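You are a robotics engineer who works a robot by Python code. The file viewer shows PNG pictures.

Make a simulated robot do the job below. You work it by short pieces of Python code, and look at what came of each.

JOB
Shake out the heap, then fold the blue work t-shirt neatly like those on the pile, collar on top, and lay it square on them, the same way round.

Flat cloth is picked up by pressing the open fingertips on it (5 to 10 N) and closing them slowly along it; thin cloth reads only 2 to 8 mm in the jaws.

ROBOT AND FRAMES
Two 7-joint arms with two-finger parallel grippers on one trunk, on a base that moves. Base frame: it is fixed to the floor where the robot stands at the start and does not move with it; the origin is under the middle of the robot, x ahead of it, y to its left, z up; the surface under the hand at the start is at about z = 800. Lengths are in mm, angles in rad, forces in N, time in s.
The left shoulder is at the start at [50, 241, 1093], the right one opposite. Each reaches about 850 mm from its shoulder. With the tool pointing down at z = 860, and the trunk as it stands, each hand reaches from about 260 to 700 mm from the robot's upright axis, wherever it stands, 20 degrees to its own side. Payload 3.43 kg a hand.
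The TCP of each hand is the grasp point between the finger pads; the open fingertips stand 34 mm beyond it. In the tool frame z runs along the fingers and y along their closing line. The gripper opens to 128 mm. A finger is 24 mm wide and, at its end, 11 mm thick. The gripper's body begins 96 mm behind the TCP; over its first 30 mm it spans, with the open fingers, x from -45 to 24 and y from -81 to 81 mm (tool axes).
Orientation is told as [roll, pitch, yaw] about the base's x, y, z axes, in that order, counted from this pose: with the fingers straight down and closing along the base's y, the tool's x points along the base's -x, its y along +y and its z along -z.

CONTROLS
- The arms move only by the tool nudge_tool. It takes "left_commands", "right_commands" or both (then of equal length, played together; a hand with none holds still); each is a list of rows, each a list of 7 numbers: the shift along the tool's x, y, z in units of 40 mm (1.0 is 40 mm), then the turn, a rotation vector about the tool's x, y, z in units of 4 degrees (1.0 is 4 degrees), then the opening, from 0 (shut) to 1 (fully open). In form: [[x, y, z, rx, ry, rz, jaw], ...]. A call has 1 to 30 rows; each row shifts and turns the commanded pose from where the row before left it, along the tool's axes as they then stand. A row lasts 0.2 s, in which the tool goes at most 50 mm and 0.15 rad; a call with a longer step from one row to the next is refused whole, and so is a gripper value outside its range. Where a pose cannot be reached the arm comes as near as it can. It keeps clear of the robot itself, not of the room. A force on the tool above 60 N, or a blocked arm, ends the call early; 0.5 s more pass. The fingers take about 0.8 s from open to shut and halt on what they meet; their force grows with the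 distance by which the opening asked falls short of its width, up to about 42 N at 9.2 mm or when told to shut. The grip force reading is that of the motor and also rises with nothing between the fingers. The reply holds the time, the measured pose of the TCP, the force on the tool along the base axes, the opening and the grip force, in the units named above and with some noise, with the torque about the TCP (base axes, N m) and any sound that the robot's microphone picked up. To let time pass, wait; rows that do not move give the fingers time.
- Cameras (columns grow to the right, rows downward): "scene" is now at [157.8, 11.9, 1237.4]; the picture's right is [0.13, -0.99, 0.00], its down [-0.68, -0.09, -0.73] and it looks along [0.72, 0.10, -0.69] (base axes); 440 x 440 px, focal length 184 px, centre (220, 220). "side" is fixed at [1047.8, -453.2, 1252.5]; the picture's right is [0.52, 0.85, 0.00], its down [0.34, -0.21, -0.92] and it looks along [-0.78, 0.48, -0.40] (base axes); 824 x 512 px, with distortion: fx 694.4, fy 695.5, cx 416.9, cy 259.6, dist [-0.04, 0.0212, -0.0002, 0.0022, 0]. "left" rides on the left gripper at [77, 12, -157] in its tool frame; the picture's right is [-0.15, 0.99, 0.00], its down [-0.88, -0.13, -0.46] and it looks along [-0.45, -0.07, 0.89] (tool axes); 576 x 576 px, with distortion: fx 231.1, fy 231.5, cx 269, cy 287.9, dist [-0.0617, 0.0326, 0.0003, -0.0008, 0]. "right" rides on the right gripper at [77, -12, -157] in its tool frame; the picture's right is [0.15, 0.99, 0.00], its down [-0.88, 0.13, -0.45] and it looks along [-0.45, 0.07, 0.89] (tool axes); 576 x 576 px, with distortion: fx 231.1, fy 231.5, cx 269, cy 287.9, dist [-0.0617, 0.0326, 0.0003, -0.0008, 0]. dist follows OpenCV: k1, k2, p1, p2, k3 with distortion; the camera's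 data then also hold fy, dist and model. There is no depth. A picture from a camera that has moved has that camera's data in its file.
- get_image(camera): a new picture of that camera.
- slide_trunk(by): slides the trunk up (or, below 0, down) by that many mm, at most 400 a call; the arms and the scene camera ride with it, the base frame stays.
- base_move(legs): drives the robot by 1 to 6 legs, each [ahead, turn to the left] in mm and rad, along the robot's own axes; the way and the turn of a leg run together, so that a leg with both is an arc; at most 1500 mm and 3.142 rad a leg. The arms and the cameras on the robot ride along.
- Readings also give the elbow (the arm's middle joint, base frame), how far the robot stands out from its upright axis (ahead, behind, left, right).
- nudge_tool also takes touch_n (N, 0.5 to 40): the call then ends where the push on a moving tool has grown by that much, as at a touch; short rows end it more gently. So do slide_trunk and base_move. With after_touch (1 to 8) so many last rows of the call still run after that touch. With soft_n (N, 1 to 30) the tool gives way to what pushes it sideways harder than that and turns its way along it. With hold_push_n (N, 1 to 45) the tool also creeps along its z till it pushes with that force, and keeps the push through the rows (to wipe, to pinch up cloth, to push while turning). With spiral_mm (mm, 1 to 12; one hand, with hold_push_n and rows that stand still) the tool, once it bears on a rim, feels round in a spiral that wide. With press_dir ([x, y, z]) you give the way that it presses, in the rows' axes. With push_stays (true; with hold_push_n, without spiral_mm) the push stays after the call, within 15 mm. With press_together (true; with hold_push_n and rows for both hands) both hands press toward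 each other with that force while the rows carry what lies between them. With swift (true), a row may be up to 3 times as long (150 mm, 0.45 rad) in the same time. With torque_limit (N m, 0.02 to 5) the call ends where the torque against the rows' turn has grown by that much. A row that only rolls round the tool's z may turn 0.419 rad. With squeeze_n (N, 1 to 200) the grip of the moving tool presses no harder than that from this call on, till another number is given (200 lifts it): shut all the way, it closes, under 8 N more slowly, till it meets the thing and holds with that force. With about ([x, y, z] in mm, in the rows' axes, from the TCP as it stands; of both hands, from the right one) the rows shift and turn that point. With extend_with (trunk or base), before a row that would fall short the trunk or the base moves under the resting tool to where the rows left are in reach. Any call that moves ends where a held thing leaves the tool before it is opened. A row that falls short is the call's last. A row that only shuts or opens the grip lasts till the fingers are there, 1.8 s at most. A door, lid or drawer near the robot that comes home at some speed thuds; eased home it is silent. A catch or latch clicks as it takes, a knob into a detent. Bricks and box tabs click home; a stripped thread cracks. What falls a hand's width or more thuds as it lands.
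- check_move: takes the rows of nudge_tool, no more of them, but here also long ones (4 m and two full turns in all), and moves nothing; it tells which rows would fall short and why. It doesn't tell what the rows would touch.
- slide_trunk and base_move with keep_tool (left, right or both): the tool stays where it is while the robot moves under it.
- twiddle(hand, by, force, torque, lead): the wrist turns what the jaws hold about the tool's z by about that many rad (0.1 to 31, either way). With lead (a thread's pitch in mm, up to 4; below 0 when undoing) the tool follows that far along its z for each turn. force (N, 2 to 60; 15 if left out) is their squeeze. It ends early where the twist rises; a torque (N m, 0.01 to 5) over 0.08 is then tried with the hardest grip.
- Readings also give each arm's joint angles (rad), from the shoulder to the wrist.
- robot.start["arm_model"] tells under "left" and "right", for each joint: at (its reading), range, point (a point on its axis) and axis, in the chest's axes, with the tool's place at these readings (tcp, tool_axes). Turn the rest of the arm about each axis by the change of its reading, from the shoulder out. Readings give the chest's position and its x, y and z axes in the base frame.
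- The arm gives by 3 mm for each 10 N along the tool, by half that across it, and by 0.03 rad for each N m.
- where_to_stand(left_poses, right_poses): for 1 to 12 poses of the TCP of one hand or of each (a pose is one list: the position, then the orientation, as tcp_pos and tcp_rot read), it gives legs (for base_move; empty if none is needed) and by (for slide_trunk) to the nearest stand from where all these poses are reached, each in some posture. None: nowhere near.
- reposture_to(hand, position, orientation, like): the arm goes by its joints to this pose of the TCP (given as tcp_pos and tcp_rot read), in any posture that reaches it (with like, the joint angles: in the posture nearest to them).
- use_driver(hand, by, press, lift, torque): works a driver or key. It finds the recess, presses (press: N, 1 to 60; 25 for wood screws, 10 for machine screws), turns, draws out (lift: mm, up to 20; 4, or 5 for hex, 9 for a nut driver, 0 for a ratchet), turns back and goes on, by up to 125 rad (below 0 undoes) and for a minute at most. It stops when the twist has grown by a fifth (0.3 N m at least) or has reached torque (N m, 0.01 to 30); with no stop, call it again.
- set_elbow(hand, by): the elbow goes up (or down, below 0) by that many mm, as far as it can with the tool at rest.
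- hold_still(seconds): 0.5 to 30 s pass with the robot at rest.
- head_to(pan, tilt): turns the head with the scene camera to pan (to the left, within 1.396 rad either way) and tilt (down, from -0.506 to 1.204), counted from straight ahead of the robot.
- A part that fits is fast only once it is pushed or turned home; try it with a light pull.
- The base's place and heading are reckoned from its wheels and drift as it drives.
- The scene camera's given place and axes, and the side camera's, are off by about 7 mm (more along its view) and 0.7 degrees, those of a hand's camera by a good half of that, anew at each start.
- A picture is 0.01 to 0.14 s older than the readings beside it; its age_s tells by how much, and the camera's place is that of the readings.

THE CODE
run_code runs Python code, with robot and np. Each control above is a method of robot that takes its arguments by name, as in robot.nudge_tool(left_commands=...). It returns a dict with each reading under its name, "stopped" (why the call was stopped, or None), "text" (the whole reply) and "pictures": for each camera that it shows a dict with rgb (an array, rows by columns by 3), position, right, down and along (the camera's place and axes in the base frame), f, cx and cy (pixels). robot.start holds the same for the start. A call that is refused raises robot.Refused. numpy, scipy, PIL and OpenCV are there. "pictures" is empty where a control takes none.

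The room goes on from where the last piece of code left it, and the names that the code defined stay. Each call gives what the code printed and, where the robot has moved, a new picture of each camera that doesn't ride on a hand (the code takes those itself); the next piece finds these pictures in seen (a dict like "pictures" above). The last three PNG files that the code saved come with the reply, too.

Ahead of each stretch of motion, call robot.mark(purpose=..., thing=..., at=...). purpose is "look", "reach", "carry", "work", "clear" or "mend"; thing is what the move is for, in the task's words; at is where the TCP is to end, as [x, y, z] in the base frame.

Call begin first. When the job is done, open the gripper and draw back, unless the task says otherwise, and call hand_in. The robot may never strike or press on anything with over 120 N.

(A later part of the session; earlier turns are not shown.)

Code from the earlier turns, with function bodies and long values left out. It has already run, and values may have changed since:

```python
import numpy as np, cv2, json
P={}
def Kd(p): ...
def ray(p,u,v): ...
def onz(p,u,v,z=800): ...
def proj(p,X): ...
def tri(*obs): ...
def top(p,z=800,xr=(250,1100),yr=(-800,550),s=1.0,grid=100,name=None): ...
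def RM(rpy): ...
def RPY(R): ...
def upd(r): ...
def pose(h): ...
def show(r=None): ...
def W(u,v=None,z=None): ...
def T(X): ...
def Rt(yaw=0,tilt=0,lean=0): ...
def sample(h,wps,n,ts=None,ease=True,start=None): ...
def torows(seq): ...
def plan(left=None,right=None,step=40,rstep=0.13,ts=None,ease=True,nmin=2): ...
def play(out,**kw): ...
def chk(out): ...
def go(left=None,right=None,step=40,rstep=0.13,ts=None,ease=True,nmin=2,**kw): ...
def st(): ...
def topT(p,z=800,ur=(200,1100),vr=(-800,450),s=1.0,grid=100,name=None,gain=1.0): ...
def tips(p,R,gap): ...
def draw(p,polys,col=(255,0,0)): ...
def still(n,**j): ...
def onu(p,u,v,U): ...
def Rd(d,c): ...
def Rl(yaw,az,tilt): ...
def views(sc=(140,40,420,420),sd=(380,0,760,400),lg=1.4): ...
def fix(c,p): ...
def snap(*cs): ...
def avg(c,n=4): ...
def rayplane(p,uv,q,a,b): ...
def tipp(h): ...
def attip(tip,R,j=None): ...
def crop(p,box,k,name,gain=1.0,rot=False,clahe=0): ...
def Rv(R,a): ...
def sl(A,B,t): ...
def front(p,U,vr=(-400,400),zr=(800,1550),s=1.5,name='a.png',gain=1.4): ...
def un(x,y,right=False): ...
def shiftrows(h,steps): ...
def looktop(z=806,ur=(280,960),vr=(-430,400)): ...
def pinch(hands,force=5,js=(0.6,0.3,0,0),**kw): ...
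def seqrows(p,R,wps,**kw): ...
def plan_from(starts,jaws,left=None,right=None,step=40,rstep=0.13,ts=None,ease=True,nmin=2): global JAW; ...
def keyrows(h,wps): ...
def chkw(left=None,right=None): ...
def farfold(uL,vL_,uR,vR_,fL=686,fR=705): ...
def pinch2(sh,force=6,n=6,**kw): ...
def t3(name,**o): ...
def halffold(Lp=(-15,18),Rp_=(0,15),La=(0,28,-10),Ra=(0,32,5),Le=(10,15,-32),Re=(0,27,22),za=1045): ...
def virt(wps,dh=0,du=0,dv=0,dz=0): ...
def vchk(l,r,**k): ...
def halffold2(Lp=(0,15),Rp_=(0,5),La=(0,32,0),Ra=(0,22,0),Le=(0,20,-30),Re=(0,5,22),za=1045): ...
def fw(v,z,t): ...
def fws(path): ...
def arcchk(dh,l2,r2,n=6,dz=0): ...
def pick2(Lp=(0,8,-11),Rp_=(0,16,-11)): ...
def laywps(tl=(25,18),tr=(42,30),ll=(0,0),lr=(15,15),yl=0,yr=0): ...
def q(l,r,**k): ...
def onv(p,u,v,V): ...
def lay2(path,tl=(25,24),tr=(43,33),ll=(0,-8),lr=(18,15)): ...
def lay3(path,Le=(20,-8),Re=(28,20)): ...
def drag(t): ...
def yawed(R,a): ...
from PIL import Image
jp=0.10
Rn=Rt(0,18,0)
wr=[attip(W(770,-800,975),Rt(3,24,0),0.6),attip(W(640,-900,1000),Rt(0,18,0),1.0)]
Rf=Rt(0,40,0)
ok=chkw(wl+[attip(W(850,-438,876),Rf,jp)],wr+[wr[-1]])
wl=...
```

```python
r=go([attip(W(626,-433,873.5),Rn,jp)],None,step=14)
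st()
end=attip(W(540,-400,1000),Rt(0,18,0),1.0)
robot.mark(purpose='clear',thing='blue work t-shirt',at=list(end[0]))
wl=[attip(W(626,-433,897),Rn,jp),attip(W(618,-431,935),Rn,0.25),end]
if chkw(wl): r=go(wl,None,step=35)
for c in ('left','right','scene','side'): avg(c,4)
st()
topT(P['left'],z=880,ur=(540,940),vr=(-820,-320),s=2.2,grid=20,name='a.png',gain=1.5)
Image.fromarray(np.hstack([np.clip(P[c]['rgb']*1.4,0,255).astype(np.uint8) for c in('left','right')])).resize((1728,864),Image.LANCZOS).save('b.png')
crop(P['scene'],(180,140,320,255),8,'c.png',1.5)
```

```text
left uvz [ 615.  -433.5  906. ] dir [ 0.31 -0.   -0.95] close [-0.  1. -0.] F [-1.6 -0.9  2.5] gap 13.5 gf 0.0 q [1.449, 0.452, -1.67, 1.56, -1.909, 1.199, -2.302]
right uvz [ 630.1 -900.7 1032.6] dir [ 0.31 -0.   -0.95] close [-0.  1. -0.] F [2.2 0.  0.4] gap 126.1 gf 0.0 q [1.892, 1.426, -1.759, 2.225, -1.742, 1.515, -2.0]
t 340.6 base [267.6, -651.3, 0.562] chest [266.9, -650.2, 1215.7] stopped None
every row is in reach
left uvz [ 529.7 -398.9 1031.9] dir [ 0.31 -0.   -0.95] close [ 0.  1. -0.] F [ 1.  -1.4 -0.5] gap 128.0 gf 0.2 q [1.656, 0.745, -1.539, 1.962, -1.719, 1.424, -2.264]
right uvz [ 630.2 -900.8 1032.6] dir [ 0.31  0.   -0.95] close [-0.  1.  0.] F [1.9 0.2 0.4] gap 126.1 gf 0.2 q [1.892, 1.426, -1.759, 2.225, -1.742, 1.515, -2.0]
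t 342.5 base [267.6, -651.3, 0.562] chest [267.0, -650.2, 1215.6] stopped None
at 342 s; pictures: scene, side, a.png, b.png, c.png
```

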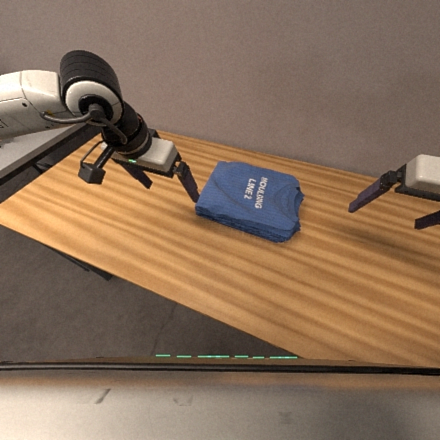

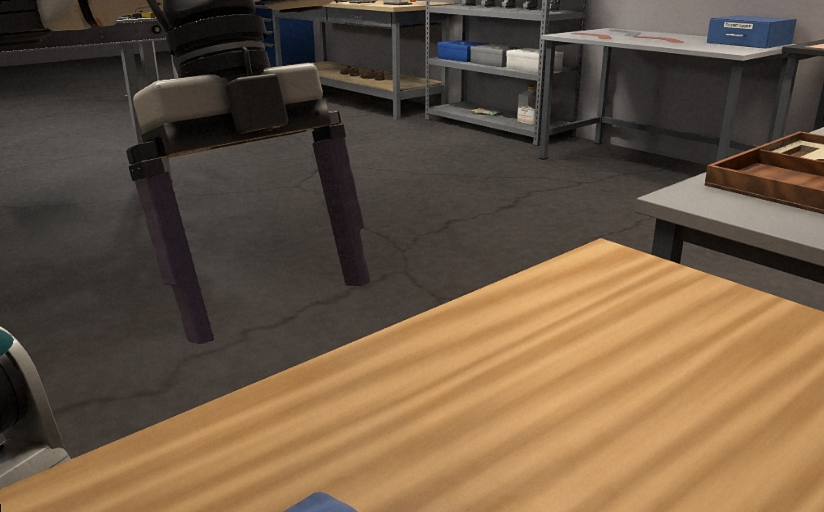

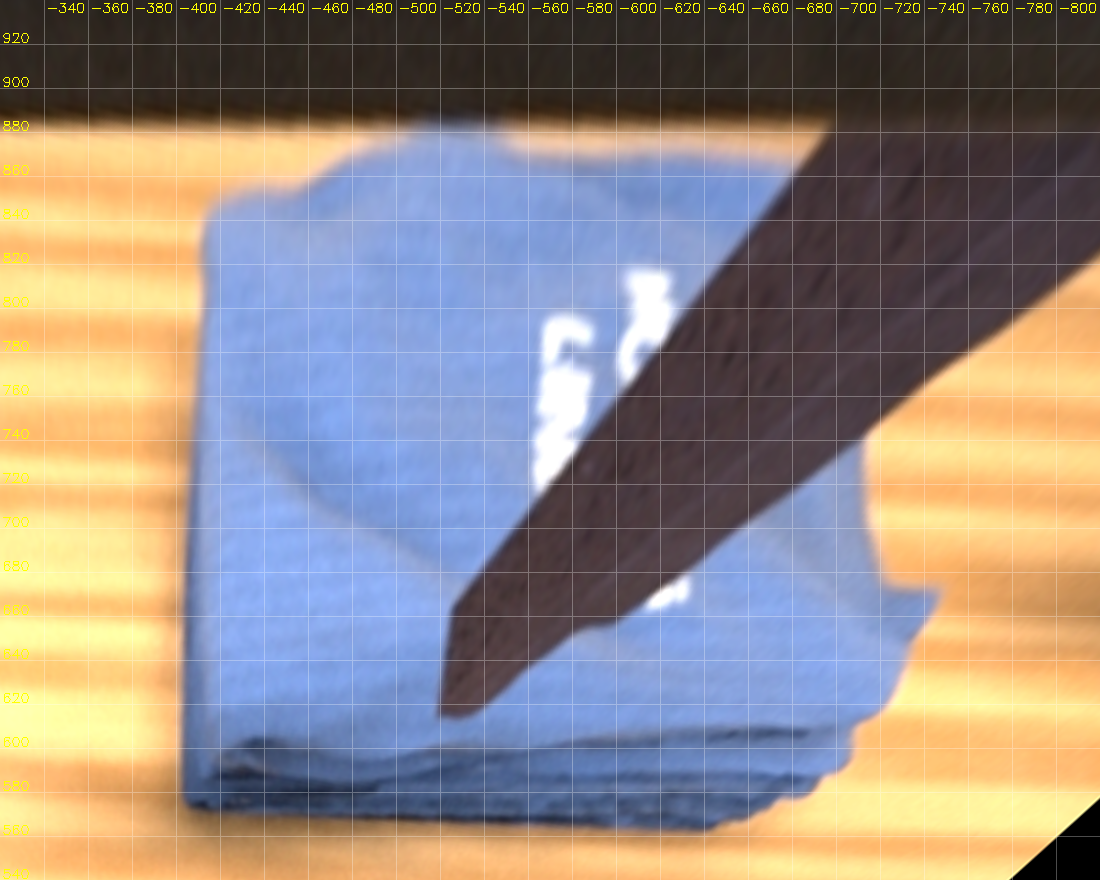

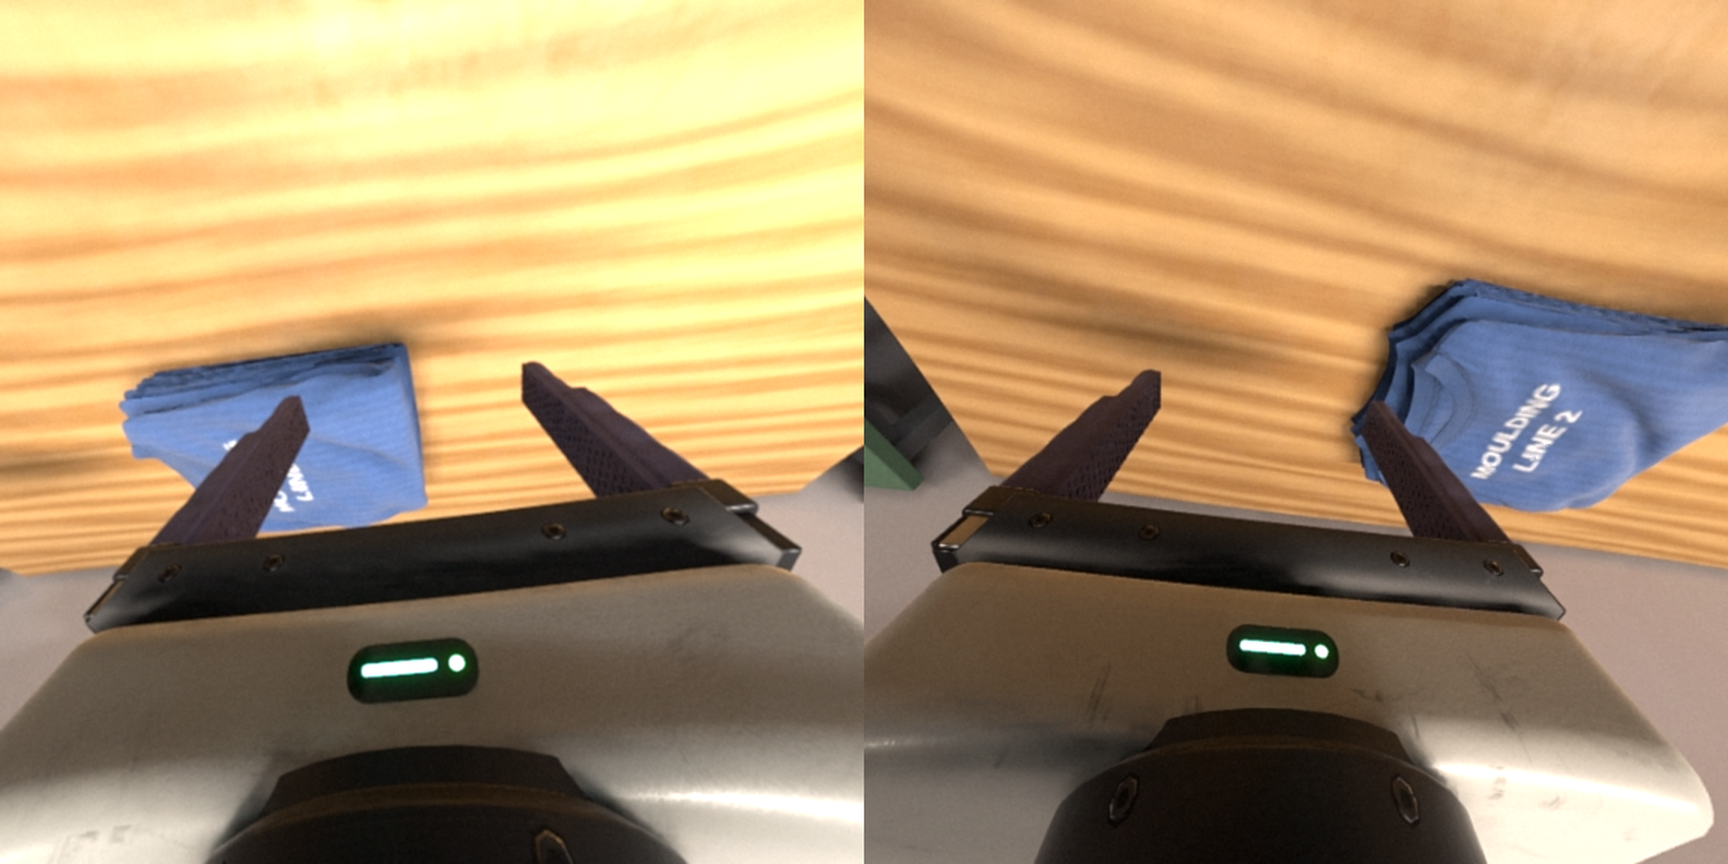

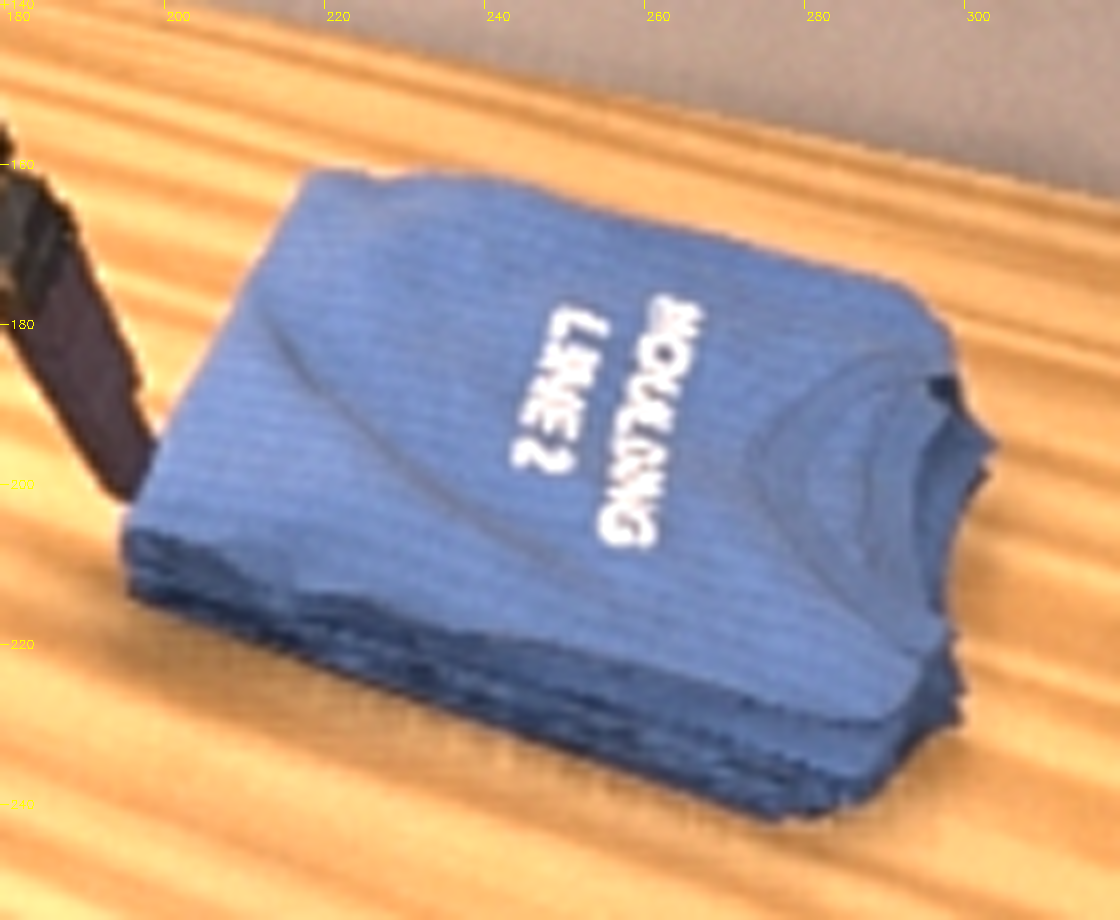

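```python
crop(P['right'],(310,170,576,360),5,'a.png',1.6)
crop(P['left'],(70,215,300,360),5,'b.png',1.4)
topT(P['scene'],z=900,ur=(540,940),vr=(-820,-320),s=2.2,grid=20,name='c.png',gain=1.4)
p,R=pose('left')
for s in(-1,1): print('L fingertip',T(p+34*R[:,2]+s*69*R[:,1]).round(0))
p,R=pose('right')
for s in(-1,1): print('R fingertip',T(p+34*R[:,2]+s*69*R[:,1]).round(0))
```

```text
L fingertip [ 540. -468. 1000.]
L fingertip [ 541. -330.  999.]
R fingertip [ 641. -970. 1000.]
R fingertip [ 640. -832. 1000.]
at 342 s; pictures: a.png, b.png, c.png
```

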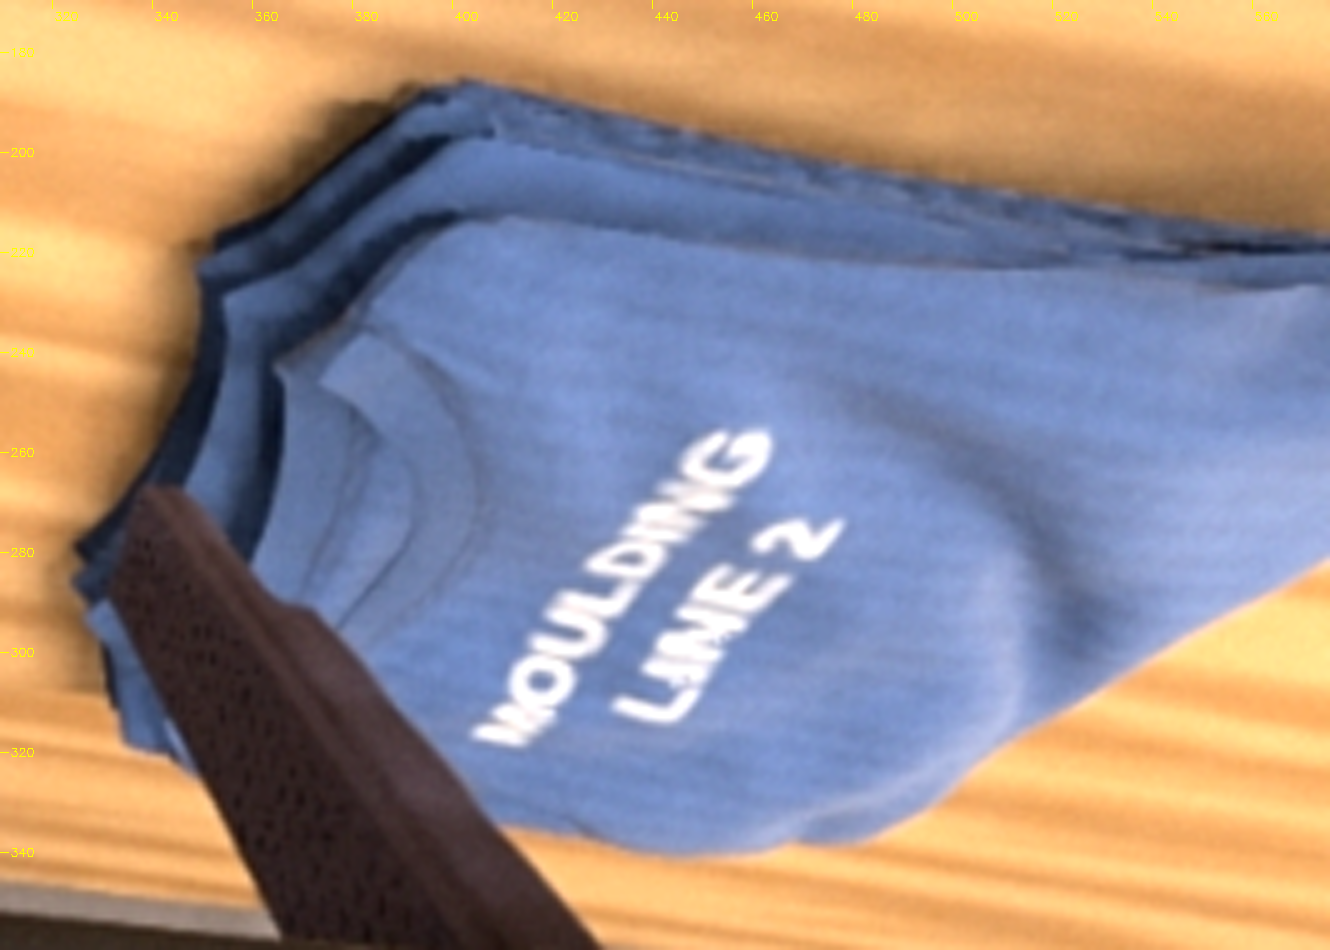

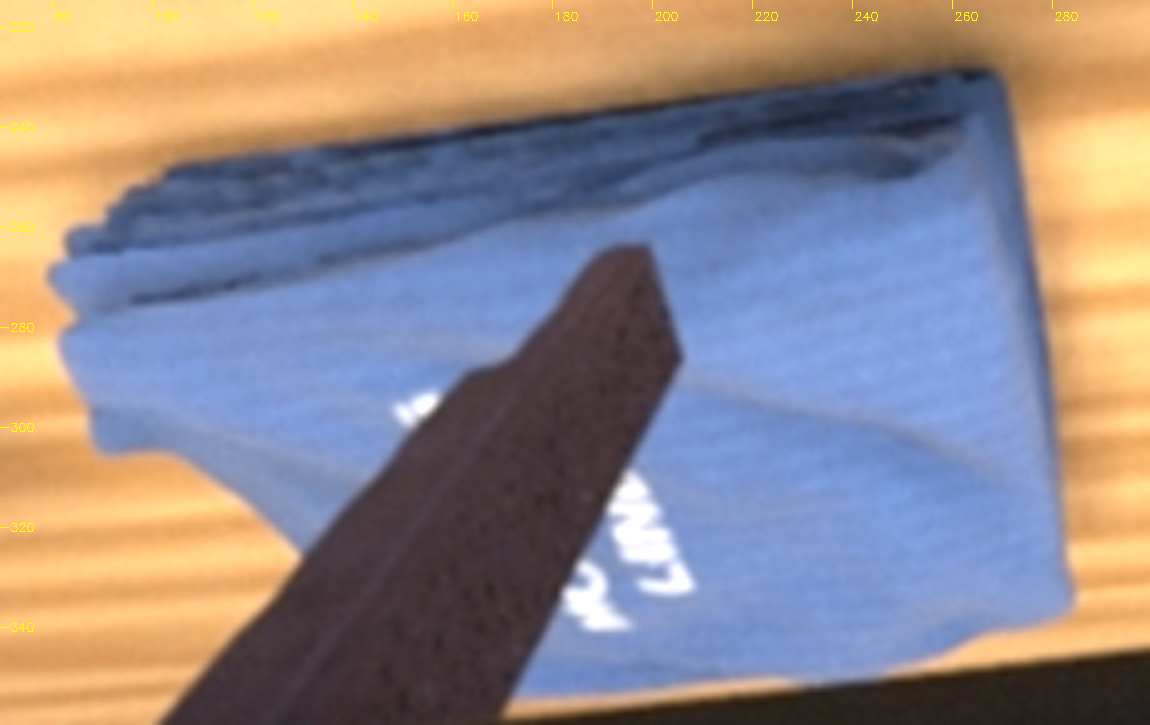

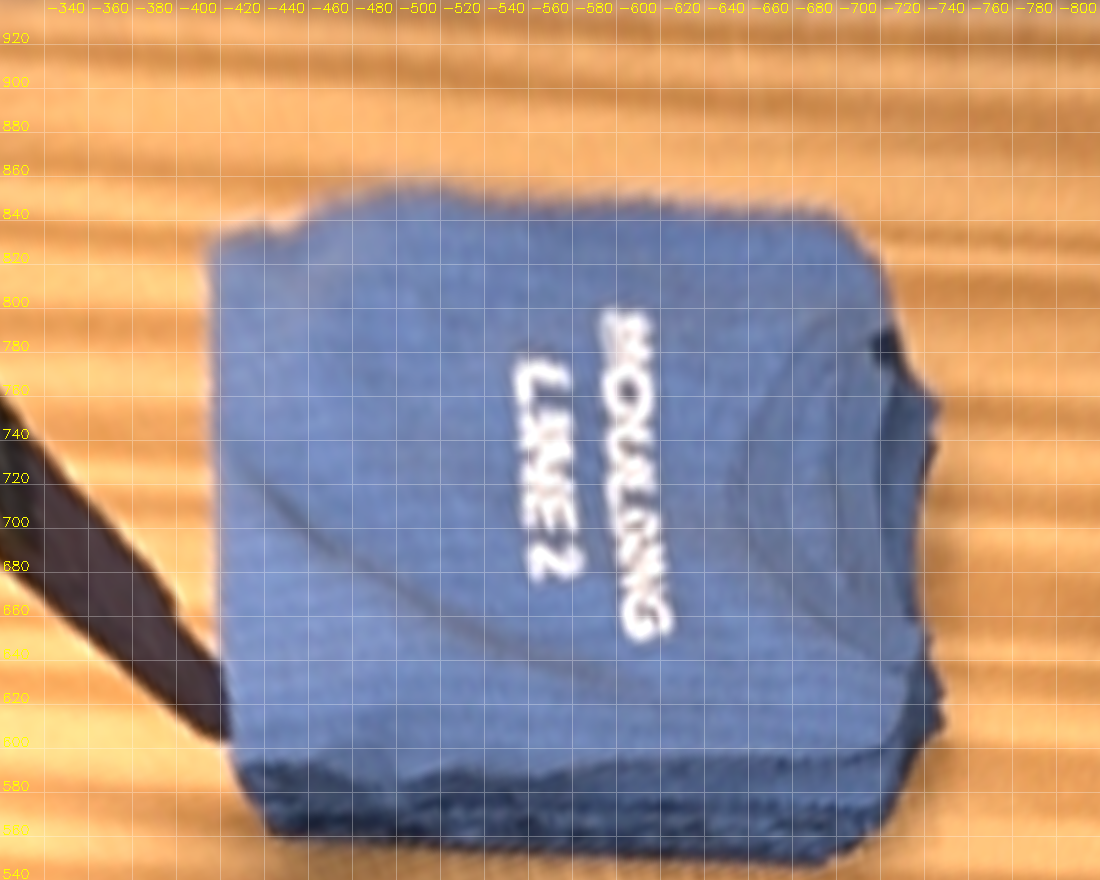

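```python
t3('shirt near neck tip',right=(364.5,243),left=(89,305))
t3('shirt near shoulder',right=(402,214),left=(82,281))
t3('pile top near shoulder',right=(402,197),left=(80,268))
t3('L of LINE',right=(444.5,314),left=(208,333))
t3('M',right=(414.5,318.5),left=(195,340.5))
t3('far bump',right=(450,340.5),left=(238,351))
for n,uv,z in(('shirt near fold corner',(263,244),878),('pile near fold corner',(268,229),805),('shirt far fold corner',(284,336),876)):
    print(n,T(onz(P['left'],*uv,z)).round(0))
```

```text
shirt near neck tip [ 675.  -758.3  870.7] [2.7 2.7]
shirt near shoulder [ 622.  -729.8  869.6] [0.5 0.5]
pile top near shoulder [ 607.  -731.8  852.7] [0.7 0.7]
L of LINE [ 778.1 -562.1  889.7] [2.9 2.9]
M [ 805.3 -601.4  885.2] [3.2 3.2]
far bump [ 835.3 -514.2  903.4] [3.5 3.5]
shirt near fold corner [ 599. -417.  878.]
pile near fold corner [ 619. -411.  805.]
shirt far fold corner [ 848. -414.  876.]
at 342 s; pictures: none, as the robot has not moved
```

Request:
hand_in()

```text
Handed in.
```

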